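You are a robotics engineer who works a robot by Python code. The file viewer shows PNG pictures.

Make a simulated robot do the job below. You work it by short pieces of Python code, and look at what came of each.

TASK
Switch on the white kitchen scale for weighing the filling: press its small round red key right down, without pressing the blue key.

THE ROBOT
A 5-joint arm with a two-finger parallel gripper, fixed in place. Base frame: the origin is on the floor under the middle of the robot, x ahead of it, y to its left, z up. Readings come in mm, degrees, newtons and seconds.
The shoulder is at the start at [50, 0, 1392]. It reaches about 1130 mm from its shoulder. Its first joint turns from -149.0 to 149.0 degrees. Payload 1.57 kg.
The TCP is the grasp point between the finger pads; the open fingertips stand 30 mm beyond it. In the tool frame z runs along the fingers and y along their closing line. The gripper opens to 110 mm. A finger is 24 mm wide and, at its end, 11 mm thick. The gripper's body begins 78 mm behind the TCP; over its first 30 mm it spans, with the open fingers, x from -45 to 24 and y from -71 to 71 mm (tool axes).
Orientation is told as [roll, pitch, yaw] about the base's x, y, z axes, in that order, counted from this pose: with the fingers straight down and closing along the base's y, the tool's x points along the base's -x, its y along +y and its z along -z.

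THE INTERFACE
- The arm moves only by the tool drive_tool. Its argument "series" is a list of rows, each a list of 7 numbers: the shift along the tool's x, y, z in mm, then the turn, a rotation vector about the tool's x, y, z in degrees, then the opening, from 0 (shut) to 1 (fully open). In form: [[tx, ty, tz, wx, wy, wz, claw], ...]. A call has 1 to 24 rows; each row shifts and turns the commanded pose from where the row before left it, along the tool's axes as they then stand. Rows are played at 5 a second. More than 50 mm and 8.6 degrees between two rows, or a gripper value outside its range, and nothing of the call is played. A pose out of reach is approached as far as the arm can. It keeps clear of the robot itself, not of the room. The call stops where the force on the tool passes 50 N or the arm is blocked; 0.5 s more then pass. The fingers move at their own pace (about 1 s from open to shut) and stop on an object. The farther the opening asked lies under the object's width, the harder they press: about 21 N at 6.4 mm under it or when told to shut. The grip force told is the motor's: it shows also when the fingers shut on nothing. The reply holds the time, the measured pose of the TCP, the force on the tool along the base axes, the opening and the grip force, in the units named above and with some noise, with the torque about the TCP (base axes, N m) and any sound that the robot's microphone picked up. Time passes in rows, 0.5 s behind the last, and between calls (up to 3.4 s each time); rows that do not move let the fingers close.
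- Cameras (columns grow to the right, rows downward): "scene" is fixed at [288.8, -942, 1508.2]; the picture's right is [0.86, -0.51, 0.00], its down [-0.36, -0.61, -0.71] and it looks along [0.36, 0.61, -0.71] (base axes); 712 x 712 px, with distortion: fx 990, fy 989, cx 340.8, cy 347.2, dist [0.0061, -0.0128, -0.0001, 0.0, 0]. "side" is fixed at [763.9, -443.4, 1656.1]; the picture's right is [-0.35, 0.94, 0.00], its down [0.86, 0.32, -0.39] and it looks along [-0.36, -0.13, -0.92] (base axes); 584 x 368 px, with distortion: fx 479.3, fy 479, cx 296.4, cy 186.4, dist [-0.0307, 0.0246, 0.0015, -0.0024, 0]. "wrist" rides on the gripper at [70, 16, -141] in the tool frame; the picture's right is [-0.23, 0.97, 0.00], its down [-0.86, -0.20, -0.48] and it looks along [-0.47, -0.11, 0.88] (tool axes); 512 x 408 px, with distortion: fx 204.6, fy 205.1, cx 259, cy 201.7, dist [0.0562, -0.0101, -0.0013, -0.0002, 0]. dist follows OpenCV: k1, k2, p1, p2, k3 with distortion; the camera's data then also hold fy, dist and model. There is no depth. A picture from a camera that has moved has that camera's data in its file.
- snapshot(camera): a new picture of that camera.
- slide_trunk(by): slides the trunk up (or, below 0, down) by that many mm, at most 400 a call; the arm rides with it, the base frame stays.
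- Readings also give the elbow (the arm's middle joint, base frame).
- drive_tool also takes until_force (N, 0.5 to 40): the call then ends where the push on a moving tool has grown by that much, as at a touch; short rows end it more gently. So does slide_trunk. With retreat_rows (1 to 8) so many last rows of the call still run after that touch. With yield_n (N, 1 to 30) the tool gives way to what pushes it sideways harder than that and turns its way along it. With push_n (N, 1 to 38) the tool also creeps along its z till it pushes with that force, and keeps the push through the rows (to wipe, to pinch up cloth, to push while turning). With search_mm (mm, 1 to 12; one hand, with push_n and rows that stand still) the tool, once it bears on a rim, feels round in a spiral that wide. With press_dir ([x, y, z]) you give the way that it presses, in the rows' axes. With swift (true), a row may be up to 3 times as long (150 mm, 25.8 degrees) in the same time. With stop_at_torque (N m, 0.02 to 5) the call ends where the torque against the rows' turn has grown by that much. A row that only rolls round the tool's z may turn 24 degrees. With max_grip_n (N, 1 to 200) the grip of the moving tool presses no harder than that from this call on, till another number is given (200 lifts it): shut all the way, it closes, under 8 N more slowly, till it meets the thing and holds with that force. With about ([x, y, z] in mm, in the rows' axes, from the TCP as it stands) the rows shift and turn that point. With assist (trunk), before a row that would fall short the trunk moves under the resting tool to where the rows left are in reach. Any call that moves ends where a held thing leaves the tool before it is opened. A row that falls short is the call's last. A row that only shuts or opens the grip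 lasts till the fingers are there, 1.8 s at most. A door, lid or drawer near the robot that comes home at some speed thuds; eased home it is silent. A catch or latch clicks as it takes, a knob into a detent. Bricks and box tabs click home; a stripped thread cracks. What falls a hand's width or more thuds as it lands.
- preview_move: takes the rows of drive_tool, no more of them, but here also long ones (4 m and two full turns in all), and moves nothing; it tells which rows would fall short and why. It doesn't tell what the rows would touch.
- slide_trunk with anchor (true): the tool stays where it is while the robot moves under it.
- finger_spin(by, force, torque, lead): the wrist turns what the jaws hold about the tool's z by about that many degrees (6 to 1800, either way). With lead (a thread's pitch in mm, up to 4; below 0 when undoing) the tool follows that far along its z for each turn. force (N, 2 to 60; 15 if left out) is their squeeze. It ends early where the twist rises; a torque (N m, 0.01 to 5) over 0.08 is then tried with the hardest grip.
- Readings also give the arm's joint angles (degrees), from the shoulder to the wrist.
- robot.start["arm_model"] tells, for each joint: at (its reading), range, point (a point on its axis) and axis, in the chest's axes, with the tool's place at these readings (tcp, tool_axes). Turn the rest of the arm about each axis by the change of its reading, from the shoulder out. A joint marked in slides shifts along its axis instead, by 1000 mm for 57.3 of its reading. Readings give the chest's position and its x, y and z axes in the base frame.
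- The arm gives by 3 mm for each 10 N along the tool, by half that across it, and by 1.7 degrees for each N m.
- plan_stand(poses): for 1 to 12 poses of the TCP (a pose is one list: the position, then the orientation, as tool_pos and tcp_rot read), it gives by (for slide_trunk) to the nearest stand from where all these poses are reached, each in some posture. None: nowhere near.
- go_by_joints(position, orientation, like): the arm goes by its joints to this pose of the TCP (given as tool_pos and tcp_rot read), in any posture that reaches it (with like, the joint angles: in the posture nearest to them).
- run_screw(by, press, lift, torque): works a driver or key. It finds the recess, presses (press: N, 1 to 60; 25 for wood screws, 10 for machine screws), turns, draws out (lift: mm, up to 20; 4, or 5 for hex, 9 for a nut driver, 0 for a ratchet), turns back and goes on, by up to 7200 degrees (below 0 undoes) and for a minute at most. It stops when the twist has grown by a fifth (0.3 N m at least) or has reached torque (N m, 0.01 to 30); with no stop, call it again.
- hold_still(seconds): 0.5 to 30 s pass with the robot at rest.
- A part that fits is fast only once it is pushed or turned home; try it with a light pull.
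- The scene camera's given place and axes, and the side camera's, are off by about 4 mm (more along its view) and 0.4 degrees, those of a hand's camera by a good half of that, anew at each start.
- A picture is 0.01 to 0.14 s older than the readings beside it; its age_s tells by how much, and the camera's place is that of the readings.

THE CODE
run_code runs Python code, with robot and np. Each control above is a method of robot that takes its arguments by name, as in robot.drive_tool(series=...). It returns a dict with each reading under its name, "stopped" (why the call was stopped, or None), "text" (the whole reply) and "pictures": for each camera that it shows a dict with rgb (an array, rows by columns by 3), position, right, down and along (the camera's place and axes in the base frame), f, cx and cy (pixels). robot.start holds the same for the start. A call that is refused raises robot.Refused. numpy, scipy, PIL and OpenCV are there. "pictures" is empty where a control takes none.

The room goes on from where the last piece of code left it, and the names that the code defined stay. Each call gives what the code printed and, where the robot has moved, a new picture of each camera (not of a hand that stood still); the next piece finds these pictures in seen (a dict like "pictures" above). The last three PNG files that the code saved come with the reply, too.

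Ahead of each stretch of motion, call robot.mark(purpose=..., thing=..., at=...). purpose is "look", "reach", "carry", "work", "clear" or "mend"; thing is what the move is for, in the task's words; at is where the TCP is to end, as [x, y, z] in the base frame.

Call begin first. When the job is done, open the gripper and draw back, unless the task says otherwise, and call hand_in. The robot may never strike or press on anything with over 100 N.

Request:
begin()

```text
The code runs in /workdir/runs/start0.
time_s: 0.0
tool_pos: [429.7, -404.0, 1154.0]
tcp_rot: [0.0, -0.1, -0.1]
ft_force: [-0.2, 0.9, 0.1]
wrist_torque: [-0.02, -0.02, 0.01]
gripper_width: 109.8
gripper_force: 0.0
joint angles: [46.8, 0.0, 0.0, 2.0, 0.0, -90.0, -46.8]
elbow: [363.6, -331.0, 1391.6]
trunk travel left (down, up): [-887.0, 83.0]
chest position: [-0.0, 0.3, 1391.4]
chest axes: [[1.0, 0.0, 0.0001], [0.0, 1.0, 0.0], [-0.0001, 0.0, 1.0]]
at 0 s; pictures: scene, wrist, side
```

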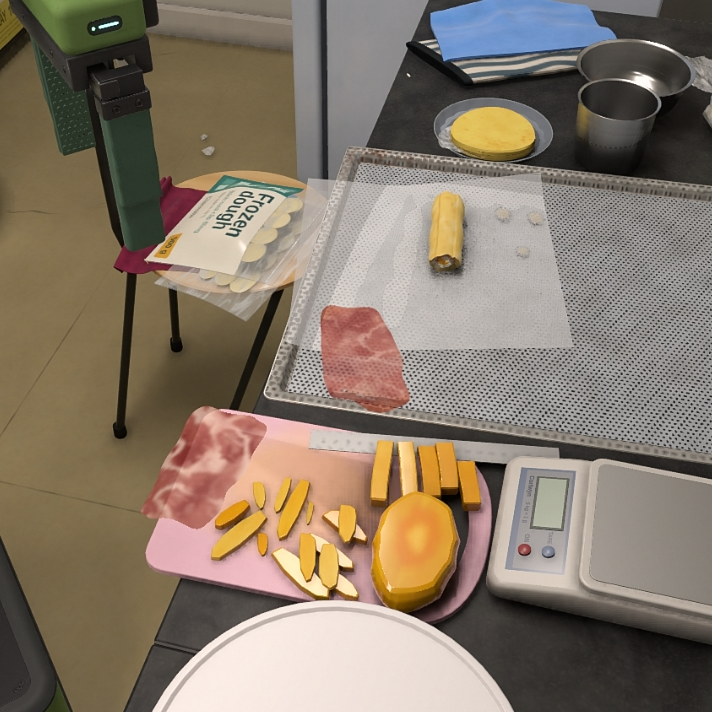

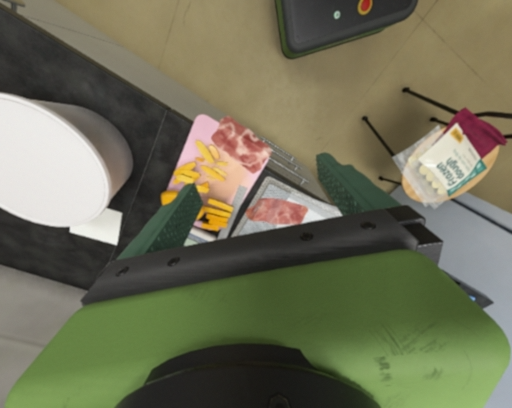

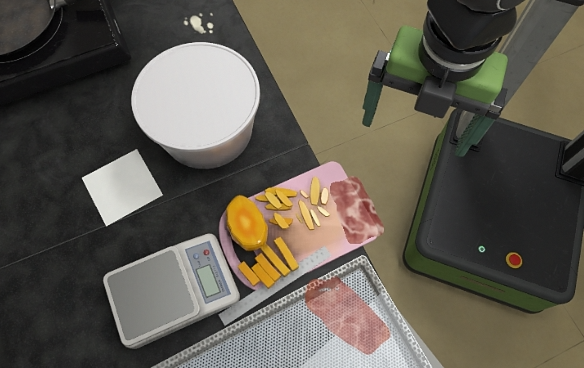

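```python
import cv2
from PIL import Image
S=robot.start
print(S.keys())
for k,v in S.items():
    if k!='pictures': print(k,v)
P=S['pictures']
for c in P:
    print(c,{k:v for k,v in P[c].items() if k!='rgb'})
def crop(img,x0,y0,x1,y1,s,name):
    Image.fromarray(img[y0:y1,x0:x1]).resize(((x1-x0)*s,(y1-y0)*s),Image.BICUBIC).save(name)
crop(P['scene']['rgb'],480,440,640,620,5,'a.png')
crop(P['side']['rgb'],170,225,250,320,10,'b.png')
```

```text
dict_keys(['stopped', 'text', 'time_s', 'tool_pos', 'tcp_rot', 'ft_force', 'wrist_torque', 'gripper_width', 'gripper_force', 'joint angles', 'elbow', 'trunk travel left (down, up)', 'chest position', 'chest axes', 'pictures', 'arm_model'])
stopped None
text time_s: 0.0
tool_pos: [429.7, -404.0, 1154.0]
tcp_rot: [0.0, -0.1, -0.1]
ft_force: [-0.2, 0.9, 0.1]
wrist_torque: [-0.02, -0.02, 0.01]
gripper_width: 109.8
gripper_force: 0.0
joint angles: [46.8, 0.0, 0.0, 2.0, 0.0, -90.0, -46.8]
elbow: [363.6, -331.0, 1391.6]
trunk travel left (down, up): [-887.0, 83.0]
chest position: [-0.0, 0.3, 1391.4]
chest axes: [[1.0, 0.0, 0.0001], [0.0, 1.0, 0.0], [-0.0001, 0.0, 1.0]]
time_s 0.0
tool_pos [429.7, -404.0, 1154.0]
tcp_rot [0.0, -0.1, -0.1]
ft_force [-0.2, 0.9, 0.1]
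wrist_torque [-0.02, -0.02, 0.01]
gripper_width 109.8
gripper_force 0.0
joint angles [46.8, 0.0, 0.0, 2.0, 0.0, -90.0, -46.8]
elbow [363.6, -331.0, 1391.6]
trunk travel left (down, up) [-887.0, 83.0]
chest position [-0.0, 0.3, 1391.4]
chest axes [[1.0, 0.0, 0.0001], [0.0, 1.0, 0.0], [-0.0001, 0.0, 1.0]]
arm_model {'at': [46.83, 0.0, 0.0, 1.97, -0.01, -90.0, -46.83], 'range': [[-147.0, 147.0], [0.0, 0.0], [0.0, 0.0], [0.0, 22.0], [-164.0, 164.0], [-115.0, 115.0], [-172.0, 172.0]], 'point': [[50.2, 0.0, -109.9], [50.2, 0.0, 0.1], [323.9, -291.7, 0.1], [361.0, -331.4, 0.1], [361.0, -331.4, 0.1], [429.5, -404.3, 0.1], [429.4, -404.3, -64.9]], 'axis': [[-0.0001, 0.0, -1.0], [0.0, 0.0, 0.0], [0.0, 0.0, 0.0], [0.6842, -0.7293, -0.0001], [0.6842, -0.7293, -0.0001], [-0.7293, -0.6842, 0.0002], [-0.0002, 0.0, -1.0]], 'slides': [False, False, False, True, False, False, False], 'tcp': [429.4, -404.3, -237.9], 'tool_axes': [[-1.0, 0.0, 0.0002], [0.0, 1.0, 0.0], [-0.0002, 0.0, -1.0]]}
scene {'position': array([ 288.8, -942. , 1508.2]), 'right': array([ 0.8617, -0.5074,  0.    ]), 'down': array([-0.3583, -0.6084, -0.7081]), 'along': array([ 0.3593,  0.6102, -0.7061]), 'f': 990.0, 'cx': 340.8, 'cy': 347.2, 'fy': 989.0, 'dist': array([ 0.0061, -0.0128, -0.0001,  0.    ,  0.    ]), 'model': 'radial', 'age_s': 0.047}
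wrist {'position': array([ 359.1, -388.7, 1293.8]), 'right': array([ 0.2271,  0.9738, -0.0011]), 'down': array([ 0.855 , -0.1988,  0.4791]), 'along': array([ 0.4663, -0.1097, -0.8778]), 'f': 204.6, 'cx': 259.0, 'cy': 201.7, 'fy': 205.1, 'dist': array([ 0.0562, -0.0101, -0.0013, -0.0002,  0.    ]), 'model': 'radial', 'age_s': 0.051}
side {'position': array([ 763.9, -443.4, 1656.1]), 'right': array([-0.346 ,  0.9383,  0.    ]), 'down': array([ 0.8647,  0.3188, -0.3882]), 'along': array([-0.3643, -0.1343, -0.9216]), 'f': 479.3, 'cx': 296.4, 'cy': 186.4, 'fy': 479.0, 'dist': array([-0.0307,  0.0246,  0.0015, -0.0024,  0.    ]), 'model': 'radial', 'age_s': 0.04}
at 0 s; pictures: a.png, b.png
```

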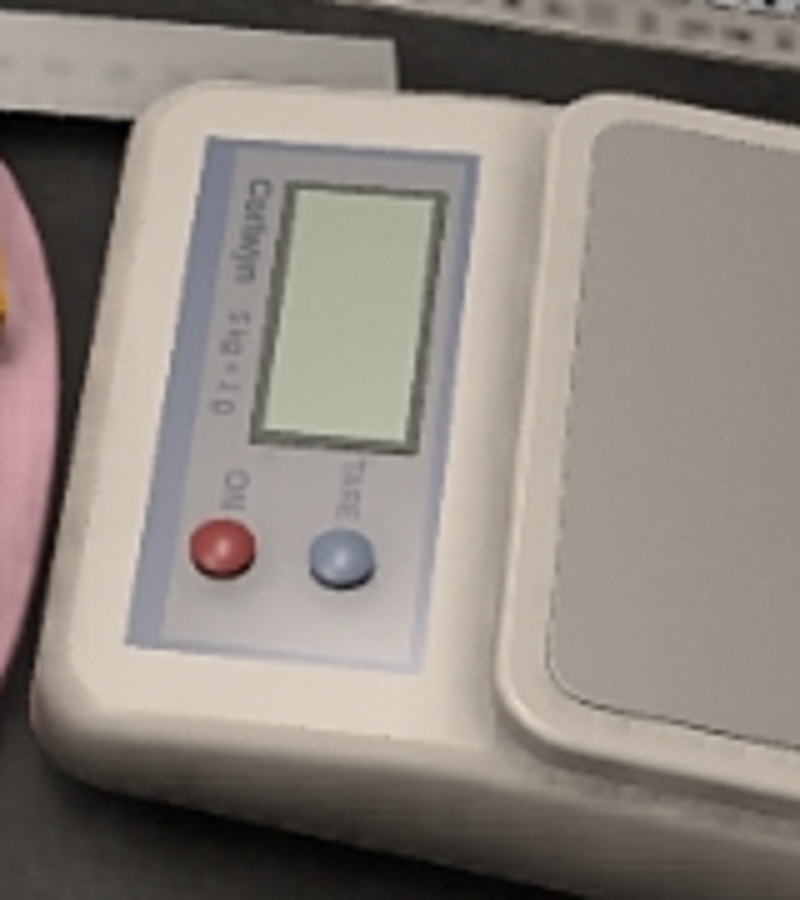

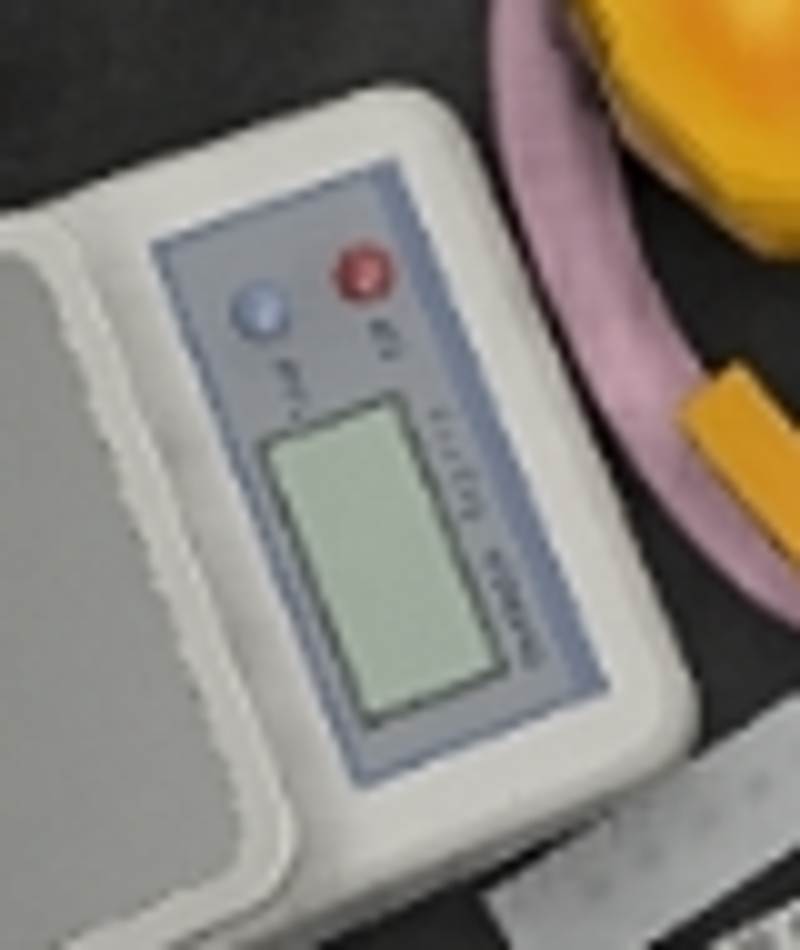

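```python
def K(c): return np.array([[c['f'],0,c['cx']],[0,c['fy'],c['cy']],[0,0,1.]])
def Rc(c): return np.array([c['right'],c['down'],c['along']],float)
def ray(c,uv):
    n=cv2.undistortPoints(np.array([[uv]],float),K(c),np.array(c['dist'],float))[0,0]
    d=Rc(c).T@np.array([n[0],n[1],1]); return np.array(c['position'],float),d/np.linalg.norm(d)
def proj(c,p):
    q=Rc(c)@(np.array(p,float)-c['position'])
    return cv2.projectPoints(q[None],np.zeros(3),np.zeros(3),K(c),np.array(c['dist'],float))[0][0,0]
def tri(rs):
    A=np.zeros((3,3));b=np.zeros(3)
    for o,d in rs:
        M=np.eye(3)-np.outer(d,d);A+=M;b+=M@o
    p=np.linalg.solve(A,b)
    return p,[np.linalg.norm(np.cross(p-o,d)) for o,d in rs]
def onz(c,uv,z):
    o,d=ray(c,uv);return o+d*(z-o[2])/d[2]
sc=lambda x,y:(480+x/5-.5,440+y/5-.5)
sd=lambda x,y:(170+x/10-.5,225+y/10-.5)
pts={'red':((222,547),(365,272)),'blue':((342,557),(260,310)),
'p1':((126,645),(397,157)),'p2':((422,674),(150,243)),'p3':((481,155),(358,790)),'p4':((206,136),(611,688)),
'd1':((249,443),(402,393)),'d2':((417,455),(258,446)),'d3':((449,192),(367,729)),'d4':((288,181),(510,673))}
W={}
for k,(a,b) in pts.items():
    p,e=tri([ray(P['scene'],sc(*a)),ray(P['side'],sd(*b))]);W[k]=p;print(k,p.round(1),np.round(e,1))
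Q=np.array([W[k] for k in W if k[0] in 'pd']);u,s,vt=np.linalg.svd(Q-Q.mean(0));print(vt[2],s)
print('mango',tri([ray(P['scene'],(415,543)),ray(P['side'],(244,218))]))
crop(P['scene']['rgb'],0,0,220,280,4,'a.png')
crop(P['side']['rgb'],340,0,540,180,5,'b.png')
crop(P['wrist']['rgb'],80,120,450,320,3,'c.png')
```

```text
red [ 618.4 -654.6  882.1] [2.1 2.1]
blue [ 630.8 -666.8  885.9] [2.4 2.4]
p1 [ 597.8 -659.   878. ] [2. 2.]
p2 [ 627.3 -688.6  887. ] [2. 2.]
p3 [ 696.5 -619.5  886.7] [2.1 2.1]
p4 [ 666.7 -589.8  878.1] [2.4 2.4]
d1 [ 634.6 -640.9  880. ] [2.2 2.2]
d2 [ 651.8 -658.   885.6] [2. 2.]
d3 [ 687.4 -622.3  886.4] [1.9 1.9]
d4 [ 670.5 -605.3  881.3] [2.4 2.4]
[-0.14939276  0.14474901  0.97812552] [112.10527346  49.88409395   1.06598093]
mango (array([ 545.94265645, -615.71572481,  894.64987048]), [np.float64(1.7580506730808694), np.float64(1.7580506730808696)])
at 0 s; pictures: a.png, b.png, c.png
```

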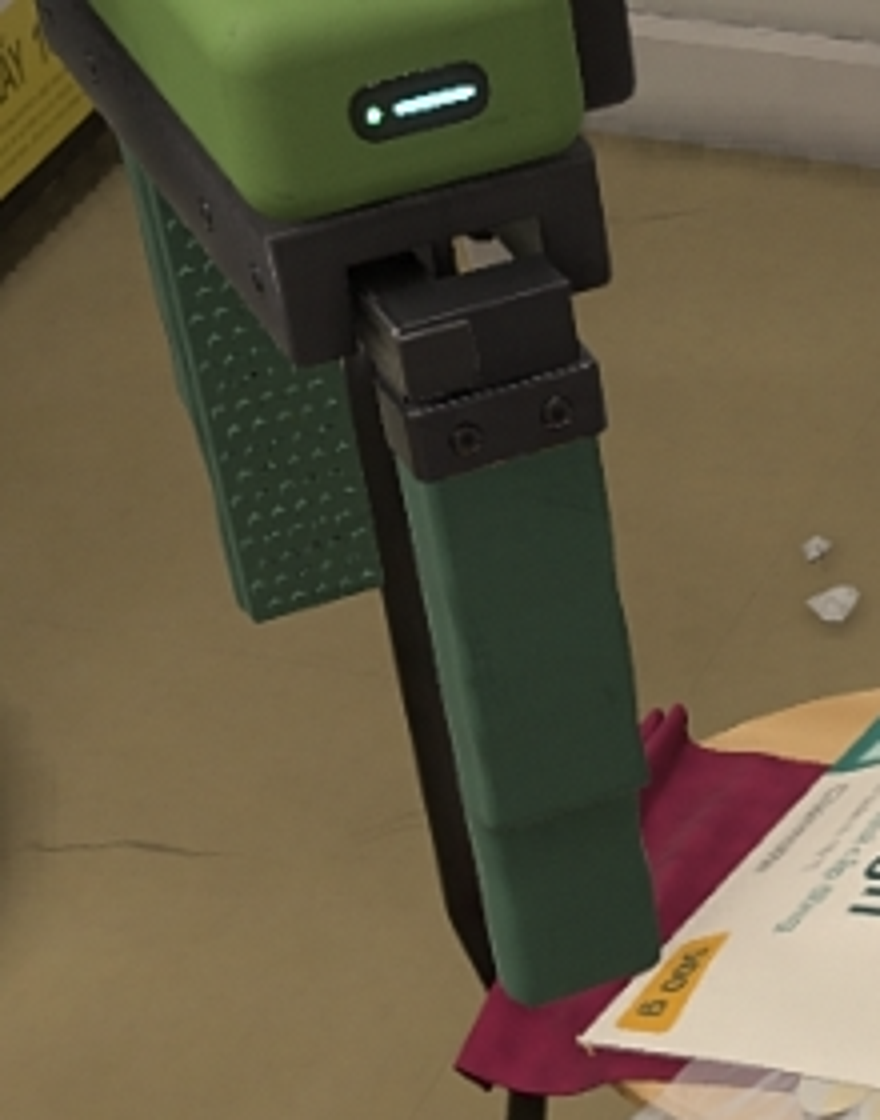

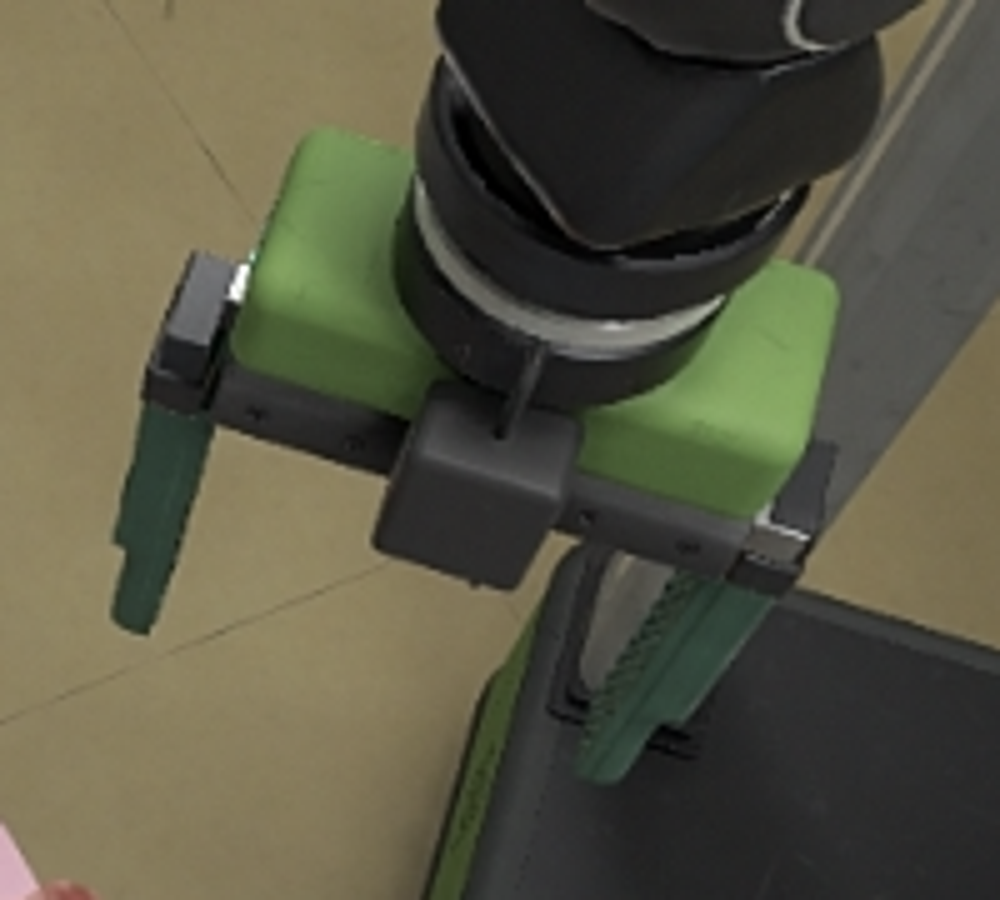

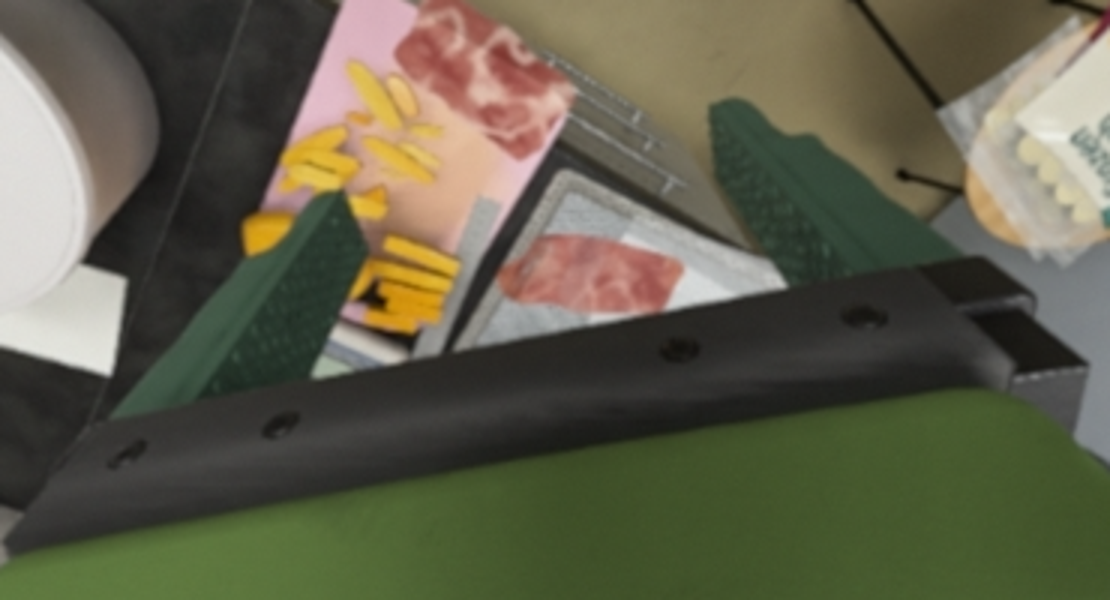

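```python
from scipy.spatial.transform import Rotation as Ro
from scipy.optimize import least_squares
# tub rim
sp=[(132,100),(196,42),(260,92),(196,149),(150,60),(240,56)]
cp=[(340,601),(200,652),(470,655),(156,708),(512,708)]
def res(v):
    return [np.linalg.norm(onz(P['side'],u,v[2])[:2]-v[:2])-v[3] for u in sp]+[np.linalg.norm(onz(P['scene'],u,v[2])[:2]-v[:2])-v[3] for u in cp]
r=least_squares(res,[450,-750,1000,90]);print('tub',r.x.round(),np.round(r.fun,1))
R0=np.diag([-1.,1,-1])
def Rt(rpy): return Ro.from_euler('xyz',rpy,degrees=True).as_matrix()@R0
def rpy(R): return Ro.from_matrix(R@R0).as_euler('xyz',degrees=True)
up=np.array([0.712,-0.702,0]);up/=np.linalg.norm(up)
t=np.radians(10)
z=up*np.sin(t)+np.array([0,0,-1])*np.cos(t)
y=-(up*np.cos(t)+np.array([0,0,1])*np.sin(t))
Rg=np.array([np.cross(y,z),y,z]).T
print(Rg.round(3),rpy(Rg))
touch=W['red']-z*30+y*5.5
hover=touch-z*35
print(touch,hover)
def rows(p0,Ra,p1,Rb,n,c0,c1,ease=True):
    rv=Ro.from_matrix(Ra.T@Rb).as_rotvec();out=[];pp=np.array(p0,float);Rp=Ra
    for i in range(1,n+1):
        s=i/n
        if ease: s=0.5*s+0.5*(3*s*s-2*s**3)
        p=np.array(p0)+(np.array(p1)-p0)*s;R=Ra@Ro.from_rotvec(rv*s).as_matrix()
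        out.append([*map(float,Rp.T@(p-pp)),*map(float,Ro.from_matrix(Rp.T@R).as_rotvec(degrees=True)),float(c0+(c1-c0)*min(1,i/n*1.4))]);pp=p;Rp=R
    return out
rs=rows(np.array(S['tool_pos']),Rt(S['tcp_rot']),hover,Rg,12,1,0)
print(robot.preview_move(series=rs)['text'])
print(robot.plan_stand(poses=[[*map(float,hover),*map(float,rpy(Rg))],[*map(float,touch+z*6),*map(float,rpy(Rg))]]))
# check cameras on the fingertips
Rs=Rt(S['tcp_rot'])
for q in [(12,-66,30),(-12,-66,30),(12,-55,30),(-12,-55,30),(12,55,30),(-12,55,30),(-12,66,30)]:
    p=np.array(S['tool_pos'])+Rs@q
    print(q,((proj(P['scene'],p)+.5)*4).round(),((proj(P['side'],p)+.5-[340,0])*5).round(),((proj(P['wrist'],p)+.5-[80,120])*3).round())
```

```text
tub [ 392. -761.  975.  107.] [-0.2 -0.2  0.8  0.2  2.  -3.4  0.4  1.2 -0.9  0.9 -0.8]
[[-0.702 -0.701  0.124]
 [-0.712  0.691 -0.122]
 [ 0.    -0.174 -0.985]] [-10.           0.          45.40519678]
[ 610.87432968 -647.10106099  910.6413753 ] [ 606.54647174 -642.83398758  945.10964666]
would fall short: row 1, 2, 3, 4, 5, 6, 7, 8, 9, 10, 11, 12 (row 1: the arm can't take that pose from this posture; short by 17.0 mm and 2.0 degrees; no clear posture reaches the last pose from here; with assist the robot looks for a place from which the rows are in reach)
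{'stopped': None, 'text': 'by: None', 'by': None, 'pictures': {}}
(12, -66, 30) [525. 990.] [150. 544.] [319. 196.]
(-12, -66, 30) [670. 941.] [123. 620.] [349. 264.]
(12, -55, 30) [498. 951.] [190. 557.] [354. 188.]
(-12, -55, 30) [642. 903.] [164. 633.] [382. 257.]
(12, 55, 30) [259. 605.] [606. 688.] [726. 106.]
(-12, 55, 30) [392. 565.] [585. 767.] [733. 184.]
(-12, 66, 30) [370. 535.] [628. 781.] [771. 176.]
at 0 s; pictures: scene, wrist, side
```

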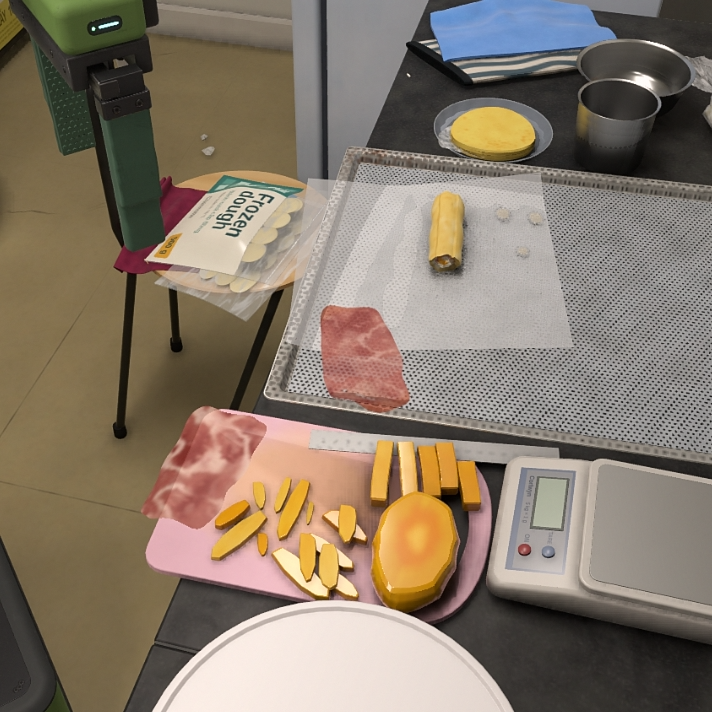

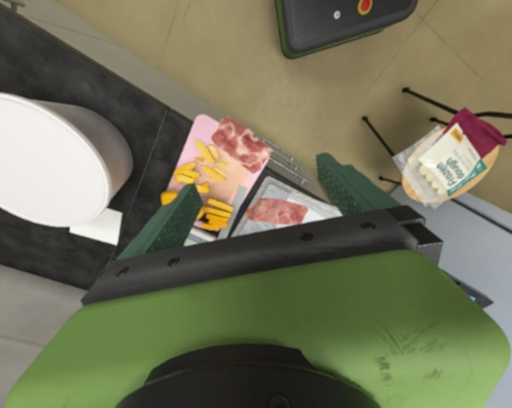

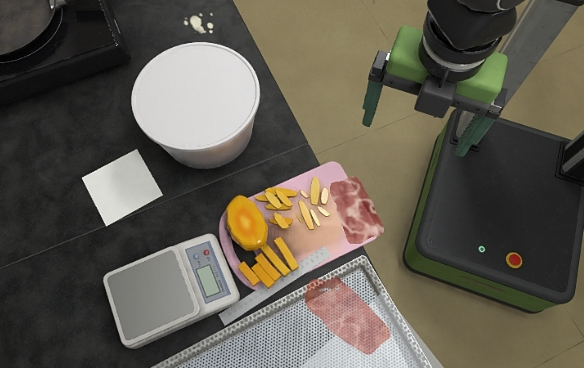

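```python
p0=np.array(S['tool_pos']);Ra=Rt(S['tcp_rot'])
for d in [2,5,10,20,40,80,200]:
    print('down',d,robot.preview_move(series=[[0,0,d,0,0,0,1]])['text'])
for dz in [0,3.6]:
    h=hover.copy();h[2]=p0[2]+dz
    print('level',dz,robot.preview_move(series=rows(p0,Ra,h,Rg,10,1,0))['text'])
h=hover.copy();h[2]=p0[2]
print('level vertical',robot.preview_move(series=rows(p0,Ra,h,Rt([0,0,45]),10,1,0))['text'])
for o in [[0,0,45],[-10,0,45.4]]:
    for zz in [1154,1100,1054,1000,954,945,910]:
        print(o,zz,robot.plan_stand(poses=[[606.5,-642.8,zz,*o]])['text'])
```

```text
down 2 every row is in reach
down 5 would fall short: row 1 (row 1: the arm can't take that pose from this posture; short by 5.0 mm and 0.0 degrees; no clear posture reaches the last pose from here; with assist the robot looks for a place from which the rows are in reach)
down 10 would fall short: row 1 (row 1: the arm can't take that pose from this posture; short by 10.0 mm and 0.0 degrees; no clear posture reaches the last pose from here; with assist the robot looks for a place from which the rows are in reach)
down 20 would fall short: row 1 (row 1: the arm can't take that pose from this posture; short by 20.0 mm and 0.0 degrees; no clear posture reaches the last pose from here; with assist the robot looks for a place from which the rows are in reach)
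down 40 would fall short: row 1 (row 1: the arm can't take that pose from this posture; short by 39.0 mm and 0.0 degrees; no clear posture reaches the last pose from here; with assist the robot looks for a place from which the rows are in reach)
down 80 would fall short: row 1 (row 1: the arm can't take that pose from this posture; short by 79.0 mm and 0.0 degrees; no clear posture reaches the last pose from here; with assist the robot looks for a place from which the rows are in reach)
down 200 would fall short: row 1 (row 1: the arm can't take that pose from this posture; short by 199.0 mm and 0.0 degrees; the last pose is in reach with the trunk moved by -200.0 mm; with assist the robot looks for a place from which the rows are in reach)
level 0 would fall short: row 10 (row 10: the arm can't take that pose from this posture; short by 20.0 mm and 3.0 degrees; no clear posture reaches the last pose from here; with assist the robot looks for a place from which the rows are in reach)
level 3.6 every row is in reach
level vertical every row is in reach
[0, 0, 45] 1154 by: 0.0
[0, 0, 45] 1100 by: None
[0, 0, 45] 1054 by: -100.0
[0, 0, 45] 1000 by: None
[0, 0, 45] 954 by: -200.0
[0, 0, 45] 945 by: None
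[0, 0, 45] 910 by: None
[-10, 0, 45.4] 1154 by: None
[-10, 0, 45.4] 1100 by: None
[-10, 0, 45.4] 1054 by: None
[-10, 0, 45.4] 1000 by: None
[-10, 0, 45.4] 954 by: None
[-10, 0, 45.4] 945 by: None
[-10, 0, 45.4] 910 by: None
at 0 s; pictures: scene, wrist, side
```

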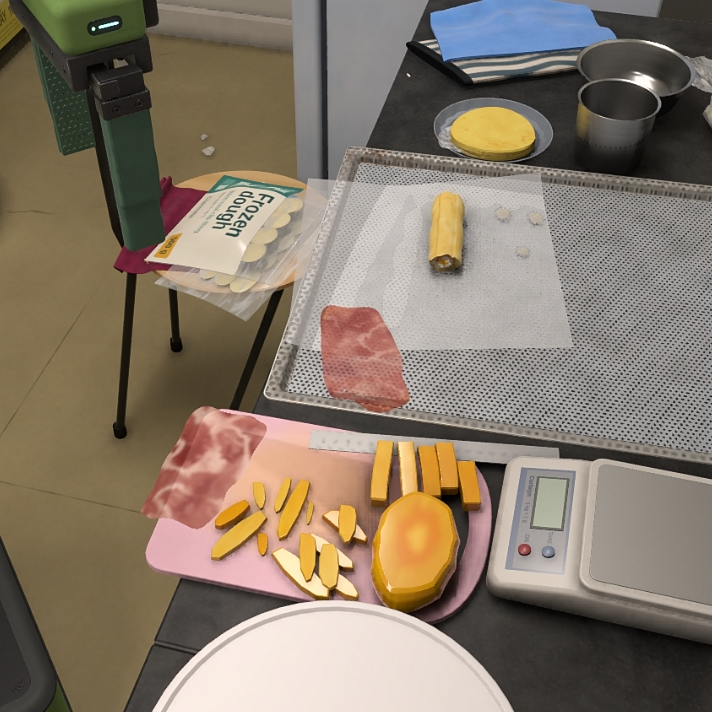

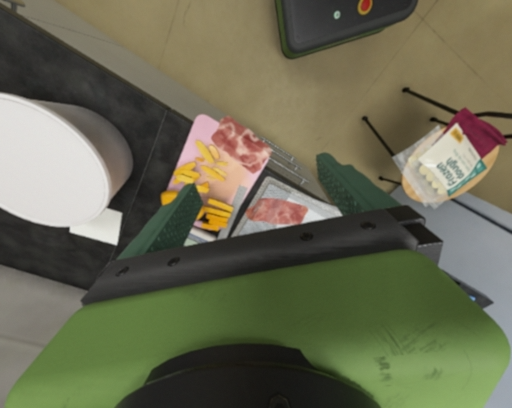

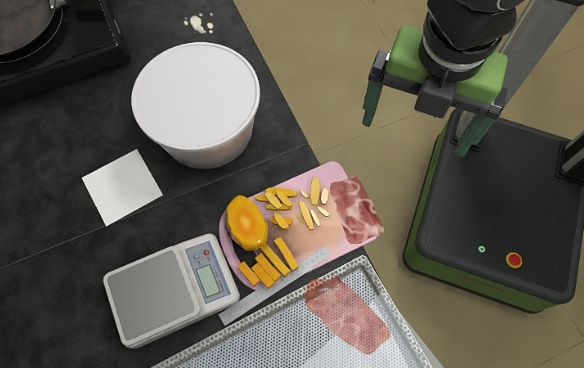

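```python
dsc=np.array([0.7,-4.3]);dsd=np.array([2.3,-0.8])
for k in ['red','blue']:
    a,b=pts[k]
    p,e=tri([ray(P['scene'],np.array(sc(*a))+dsc),ray(P['side'],np.array(sd(*b))+dsd)]);print(k,p.round(1),e);W[k+'2']=p
L=237.9
def level_rows(p0,Ra,xy,Rb,n,c0,c1):
    w0=np.array(p0)-Ra[:,2]*L
    w1=np.array([xy[0],xy[1],0])-Rb[:,2]*L;w1[2]=w0[2]
    rv=Ro.from_matrix(Ra.T@Rb).as_rotvec();out=[];pp=np.array(p0,float);Rp=Ra
    for i in range(1,n+1):
        s=i/n;s=0.3*s+0.7*(3*s*s-2*s**3)
        R=Ra@Ro.from_rotvec(rv*s).as_matrix();p=w0+(w1-w0)*s+R[:,2]*L
        out.append([*map(float,Rp.T@(p-pp)),*map(float,Ro.from_matrix(Rp.T@R).as_rotvec(degrees=True)),float(c0+(c1-c0)*min(1,i/n*1.4))]);pp=p;Rp=R
    return out,pp
key=0.3*W['red']+0.7*W['red2']
touch=key-z*30+y*5.5
rs,pe=level_rows(p0,Ra,touch[:2],Rg,11,1,0)
print(touch,pe);print(np.round(rs,1));print(robot.preview_move(series=rs)['text'])
```

```text
red [ 617.9 -652.1  885.4] [np.float64(0.12272366858365479), np.float64(0.12272366858343374)]
blue [ 630.3 -664.3  889.2] [np.float64(0.3856630597647976), np.float64(0.3856630597647693)]
[ 610.5241886  -645.3478265   913.00708985] [ 610.5241886  -645.3478265  1157.61387322]
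[[ -7.4 -10.9   0.    0.4  -0.2  -2.    0.9]
 [-11.7 -18.4   0.1   0.7  -0.3  -3.3   0.7]
 [-14.1 -24.8   0.5   0.9  -0.4  -4.3   0.6]
 [-14.6 -29.9   1.    1.   -0.4  -5.    0.5]
 [-13.4 -33.6   1.7   1.1  -0.5  -5.4   0.4]
 [-10.8 -35.4   2.5   1.2  -0.5  -5.6   0.2]
 [ -7.6 -35.1   3.1   1.1  -0.5  -5.4   0.1]
 [ -4.3 -32.6   3.4   1.   -0.4  -5.    0. ]
 [ -1.5 -27.9   3.4   0.9  -0.4  -4.3   0. ]
 [  0.3 -21.3   2.9   0.7  -0.3  -3.3   0. ]
 [  0.8 -12.8   1.9   0.4  -0.2  -2.    0. ]]
every row is in reach
at 0 s; pictures: scene, wrist, side
```

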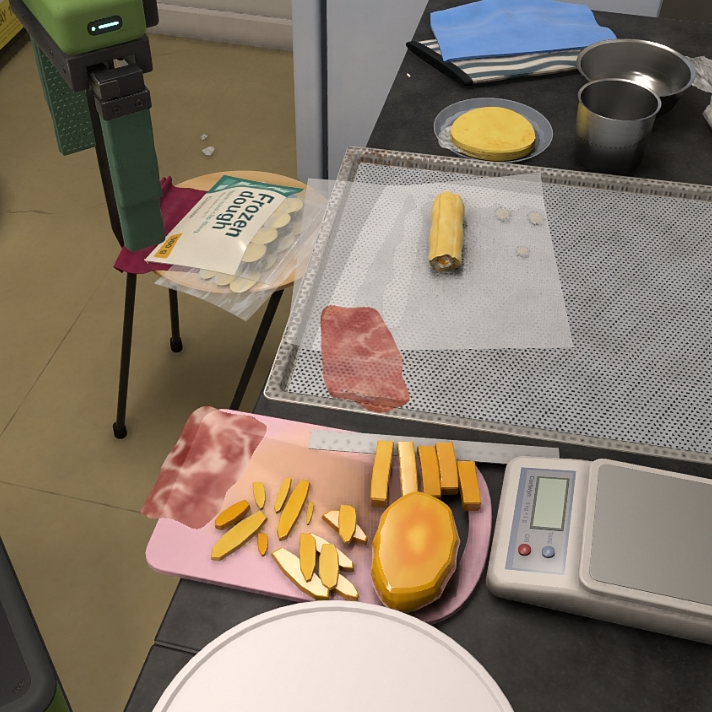

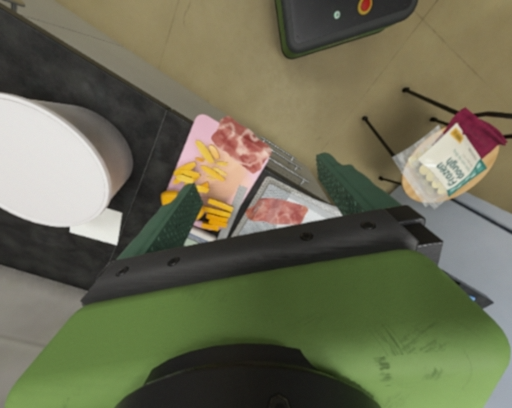

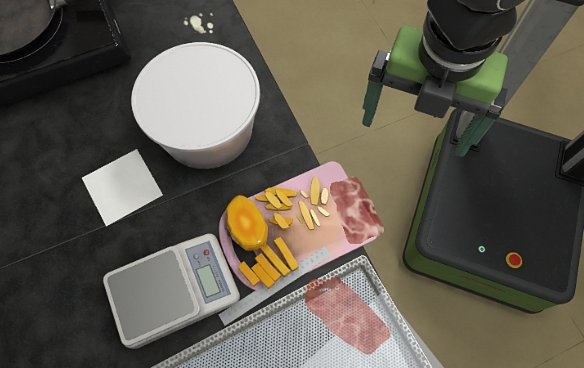

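```python
robot.mark(purpose="reach",thing="small round red key of the white kitchen scale",at=[float(touch[0]),float(touch[1]),float(touch[2]+30)])
r1=robot.drive_tool(series=rs);print(r1['text'])
```

```text
time_s: 2.9
tool_pos: [609.2, -645.4, 1157.0]
tcp_rot: [-9.9, 0.0, 45.4]
ft_force: [-0.8, 0.8, 0.1]
wrist_torque: [0.02, -0.01, -0.01]
gripper_width: 0.0
gripper_force: 16.5
joint angles: [49.3, 0.0, 0.0, 16.8, 0.8, -80.1, -94.8]
elbow: [513.4, -539.9, 1391.3]
joints allow a turn about the tool's z of: [260.0, -70.0]
trunk travel left (down, up): [-887.0, 83.0]
chest position: [-0.0, 0.3, 1391.4]
chest axes: [[1.0, 0.0, 0.0001], [0.0, 1.0, 0.0], [-0.0001, 0.0, 1.0]]
at 3 s; pictures: scene, wrist, side
```

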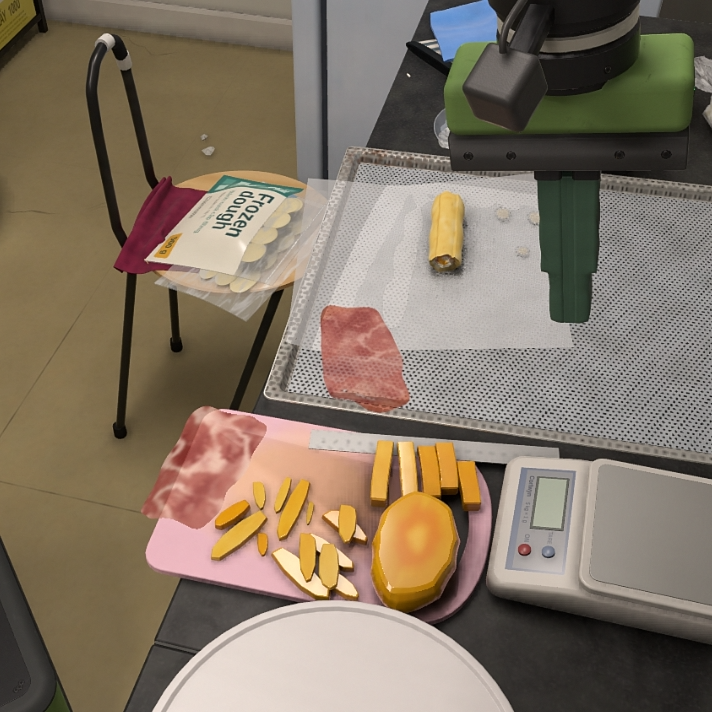

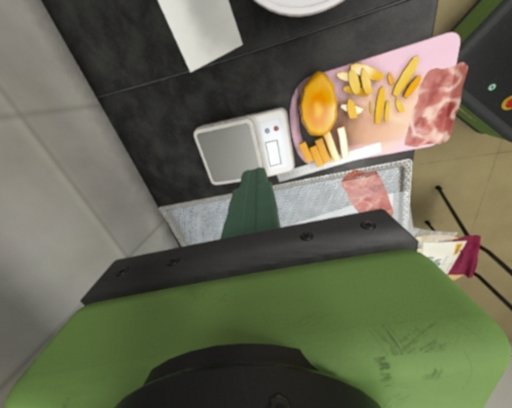

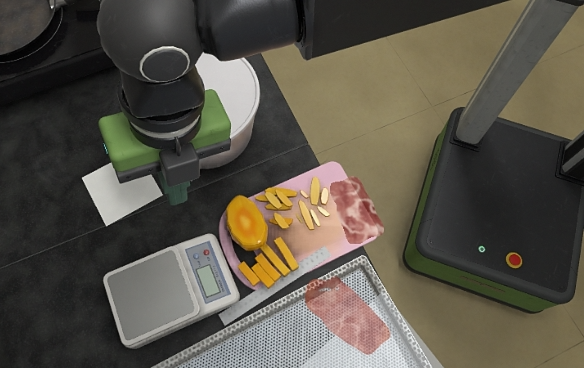

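```python
P1=dict(seen)
print('wrist proj',proj(P1['wrist'],key))
r2=robot.slide_trunk(by=-209);print(r2['text'])
```

```text
wrist proj [277.9261554  128.79570906]
time_s: 5.8
tool_pos: [609.0, -645.9, 948.0]
tcp_rot: [-10.0, 0.1, 45.4]
ft_force: [0.1, 0.2, 0.1]
wrist_torque: [-0.02, 0.0, -0.01]
gripper_width: 0.0
gripper_force: 16.5
joint angles: [49.3, 0.0, 0.0, 16.8, 0.8, -80.1, -94.7]
elbow: [514.5, -540.2, 1184.3]
trunk travel left (down, up): [-678.0, 292.0]
chest position: [1.3, 0.6, 1183.1]
chest axes: [[1.0, 0.0, 0.0001], [0.0, 1.0, 0.0], [-0.0001, 0.0, 1.0]]
at 6 s; pictures: scene, wrist, side
```

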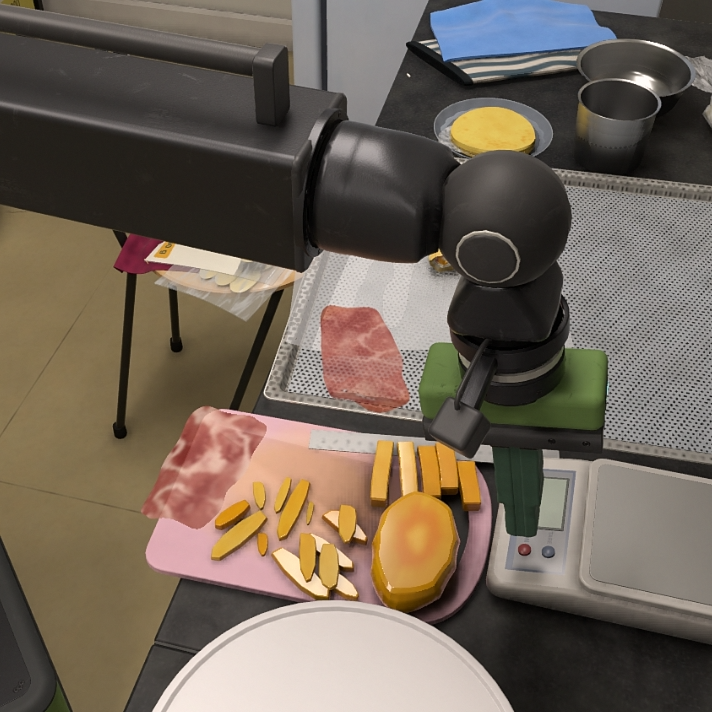

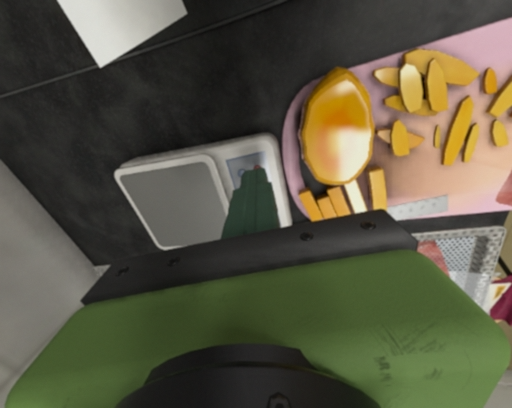

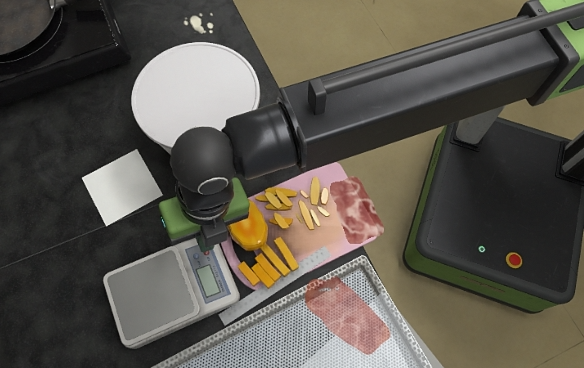

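```python
P2=dict(seen)
pc=np.array(r2['tool_pos']);Rn=Rt(r2['tcp_rot'])
def over(c,box,s,name):
    x0,y0,x1,y1=box
    im=cv2.resize(c['rgb'][y0:y1,x0:x1],None,fx=s,fy=s,interpolation=cv2.INTER_CUBIC)
    f=lambda p:((proj(c,p)+.5-[x0,y0])*s).round().astype(np.int32)
    for dz,col in [(0,(255,255,0)),(-35,(0,255,255))]:
        q=np.array([f(pc+Rn@np.array(v)+[0,0,dz]) for v in [(12,-11,30),(12,11,30),(-12,11,30),(-12,-11,30)]])
        cv2.polylines(im,[q],True,col,1);print(name,dz,q.tolist())
    cv2.circle(im,tuple(map(int,f(key))),4,(255,0,255),1)
    Image.fromarray(im).save(name)
over(P2['scene'],(485,490,575,585),10,'a.png')
over(P2['wrist'],(220,140,290,200),14,'b.png')
over(P2['side'],(180,225,240,285),14,'c.png')
```

```text
a.png 0 [[520, 448], [208, 417], [250, 150], [556, 179]]
a.png -35 [[454, 723], [152, 690], [194, 426], [490, 456]]
b.png 0 [[358, 428], [701, 350], [775, 694], [451, 762]]
b.png -35 [[466, 247], [762, 178], [822, 485], [541, 546]]
c.png 0 [[264, 199], [448, 131], [524, 315], [340, 385]]
c.png -35 [[320, 284], [495, 218], [569, 395], [393, 463]]
at 6 s; pictures: a.png, b.png, c.png
```

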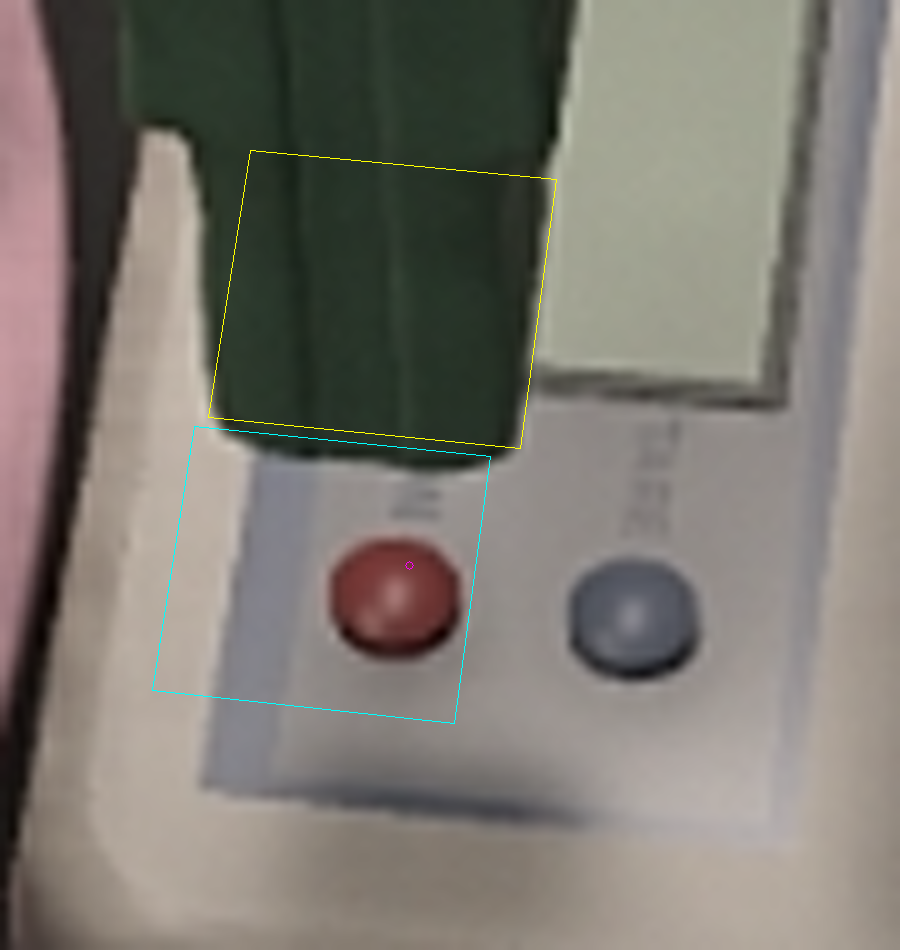

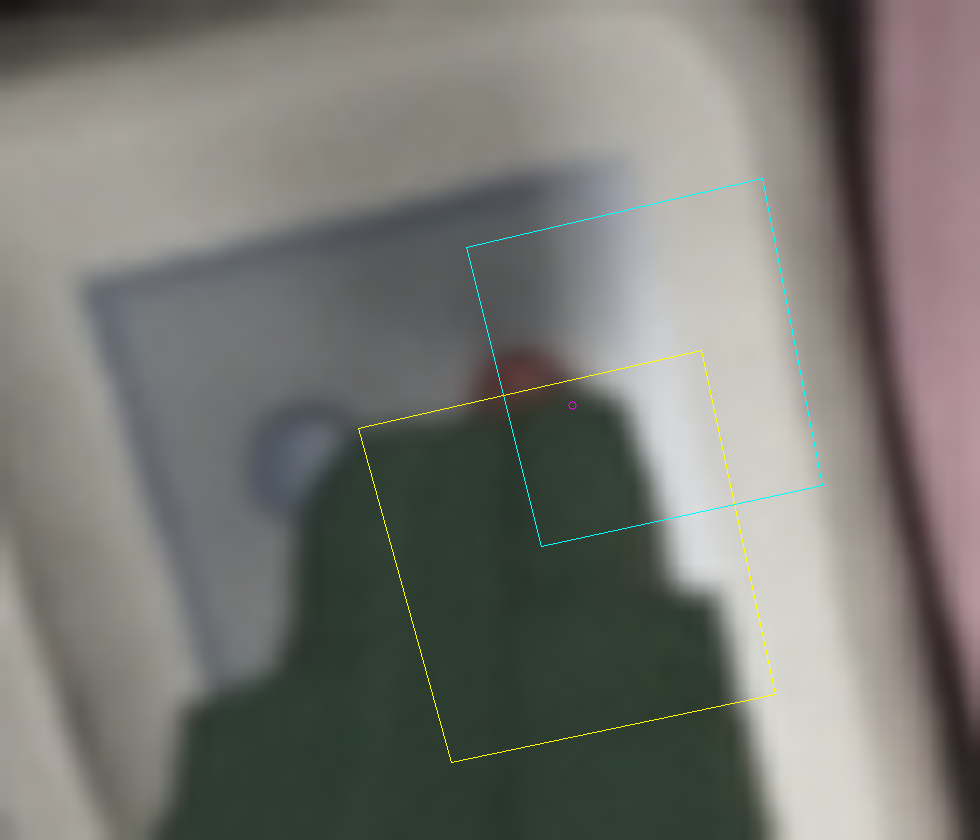

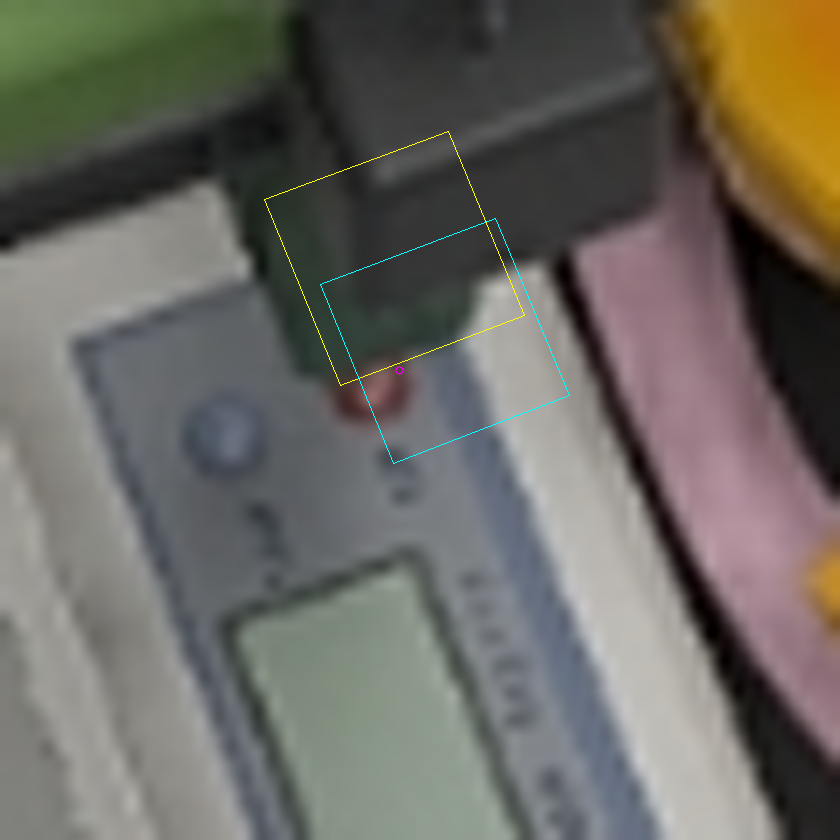

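```python
robot.mark(purpose="work",thing="small round red key of the white kitchen scale",at=[609.0,-645.9,909.0])
r3=robot.slide_trunk(by=-42,until_force=8);print(r3['text'])
s3=robot.snapshot(camera='scene')
crop(s3['pictures']['scene']['rgb'],480,440,640,620,5,'a.png')
if r3['stopped'] and r3['ft_force'][2]>7:
    robot.mark(purpose="clear",thing="white kitchen scale",at=[609.0,-645.9,float(r3['tool_pos'][2]+130)])
    r4=robot.slide_trunk(by=130);print(r4['text'])
    s4=robot.snapshot(camera='scene')
    crop(s4['pictures']['scene']['rgb'],480,440,640,620,5,'b.png')
```

```text
time_s: 8.6
tool_pos: [609.1, -644.8, 914.5]
tcp_rot: [-10.3, 0.0, 45.3]
ft_force: [1.3, -0.3, 4.5]
wrist_torque: [-0.11, -0.08, 0.02]
gripper_width: 0.0
gripper_force: 16.7
joint angles: [49.3, 0.0, 0.0, 16.7, 0.9, -79.7, -94.8]
elbow: [512.9, -538.3, 1148.3]
trunk travel left (down, up): [-644.0, 326.0]
chest position: [-1.2, 0.3, 1148.1]
chest axes: [[1.0, 0.0, 0.0002], [0.0, 1.0, -0.0002], [-0.0002, 0.0002, 1.0]]
heard: click
stopped: the force on the tool changed by as much as was asked; the commanded pose is now the measured one
at 9 s; pictures: scene, wrist, side, a.png
```

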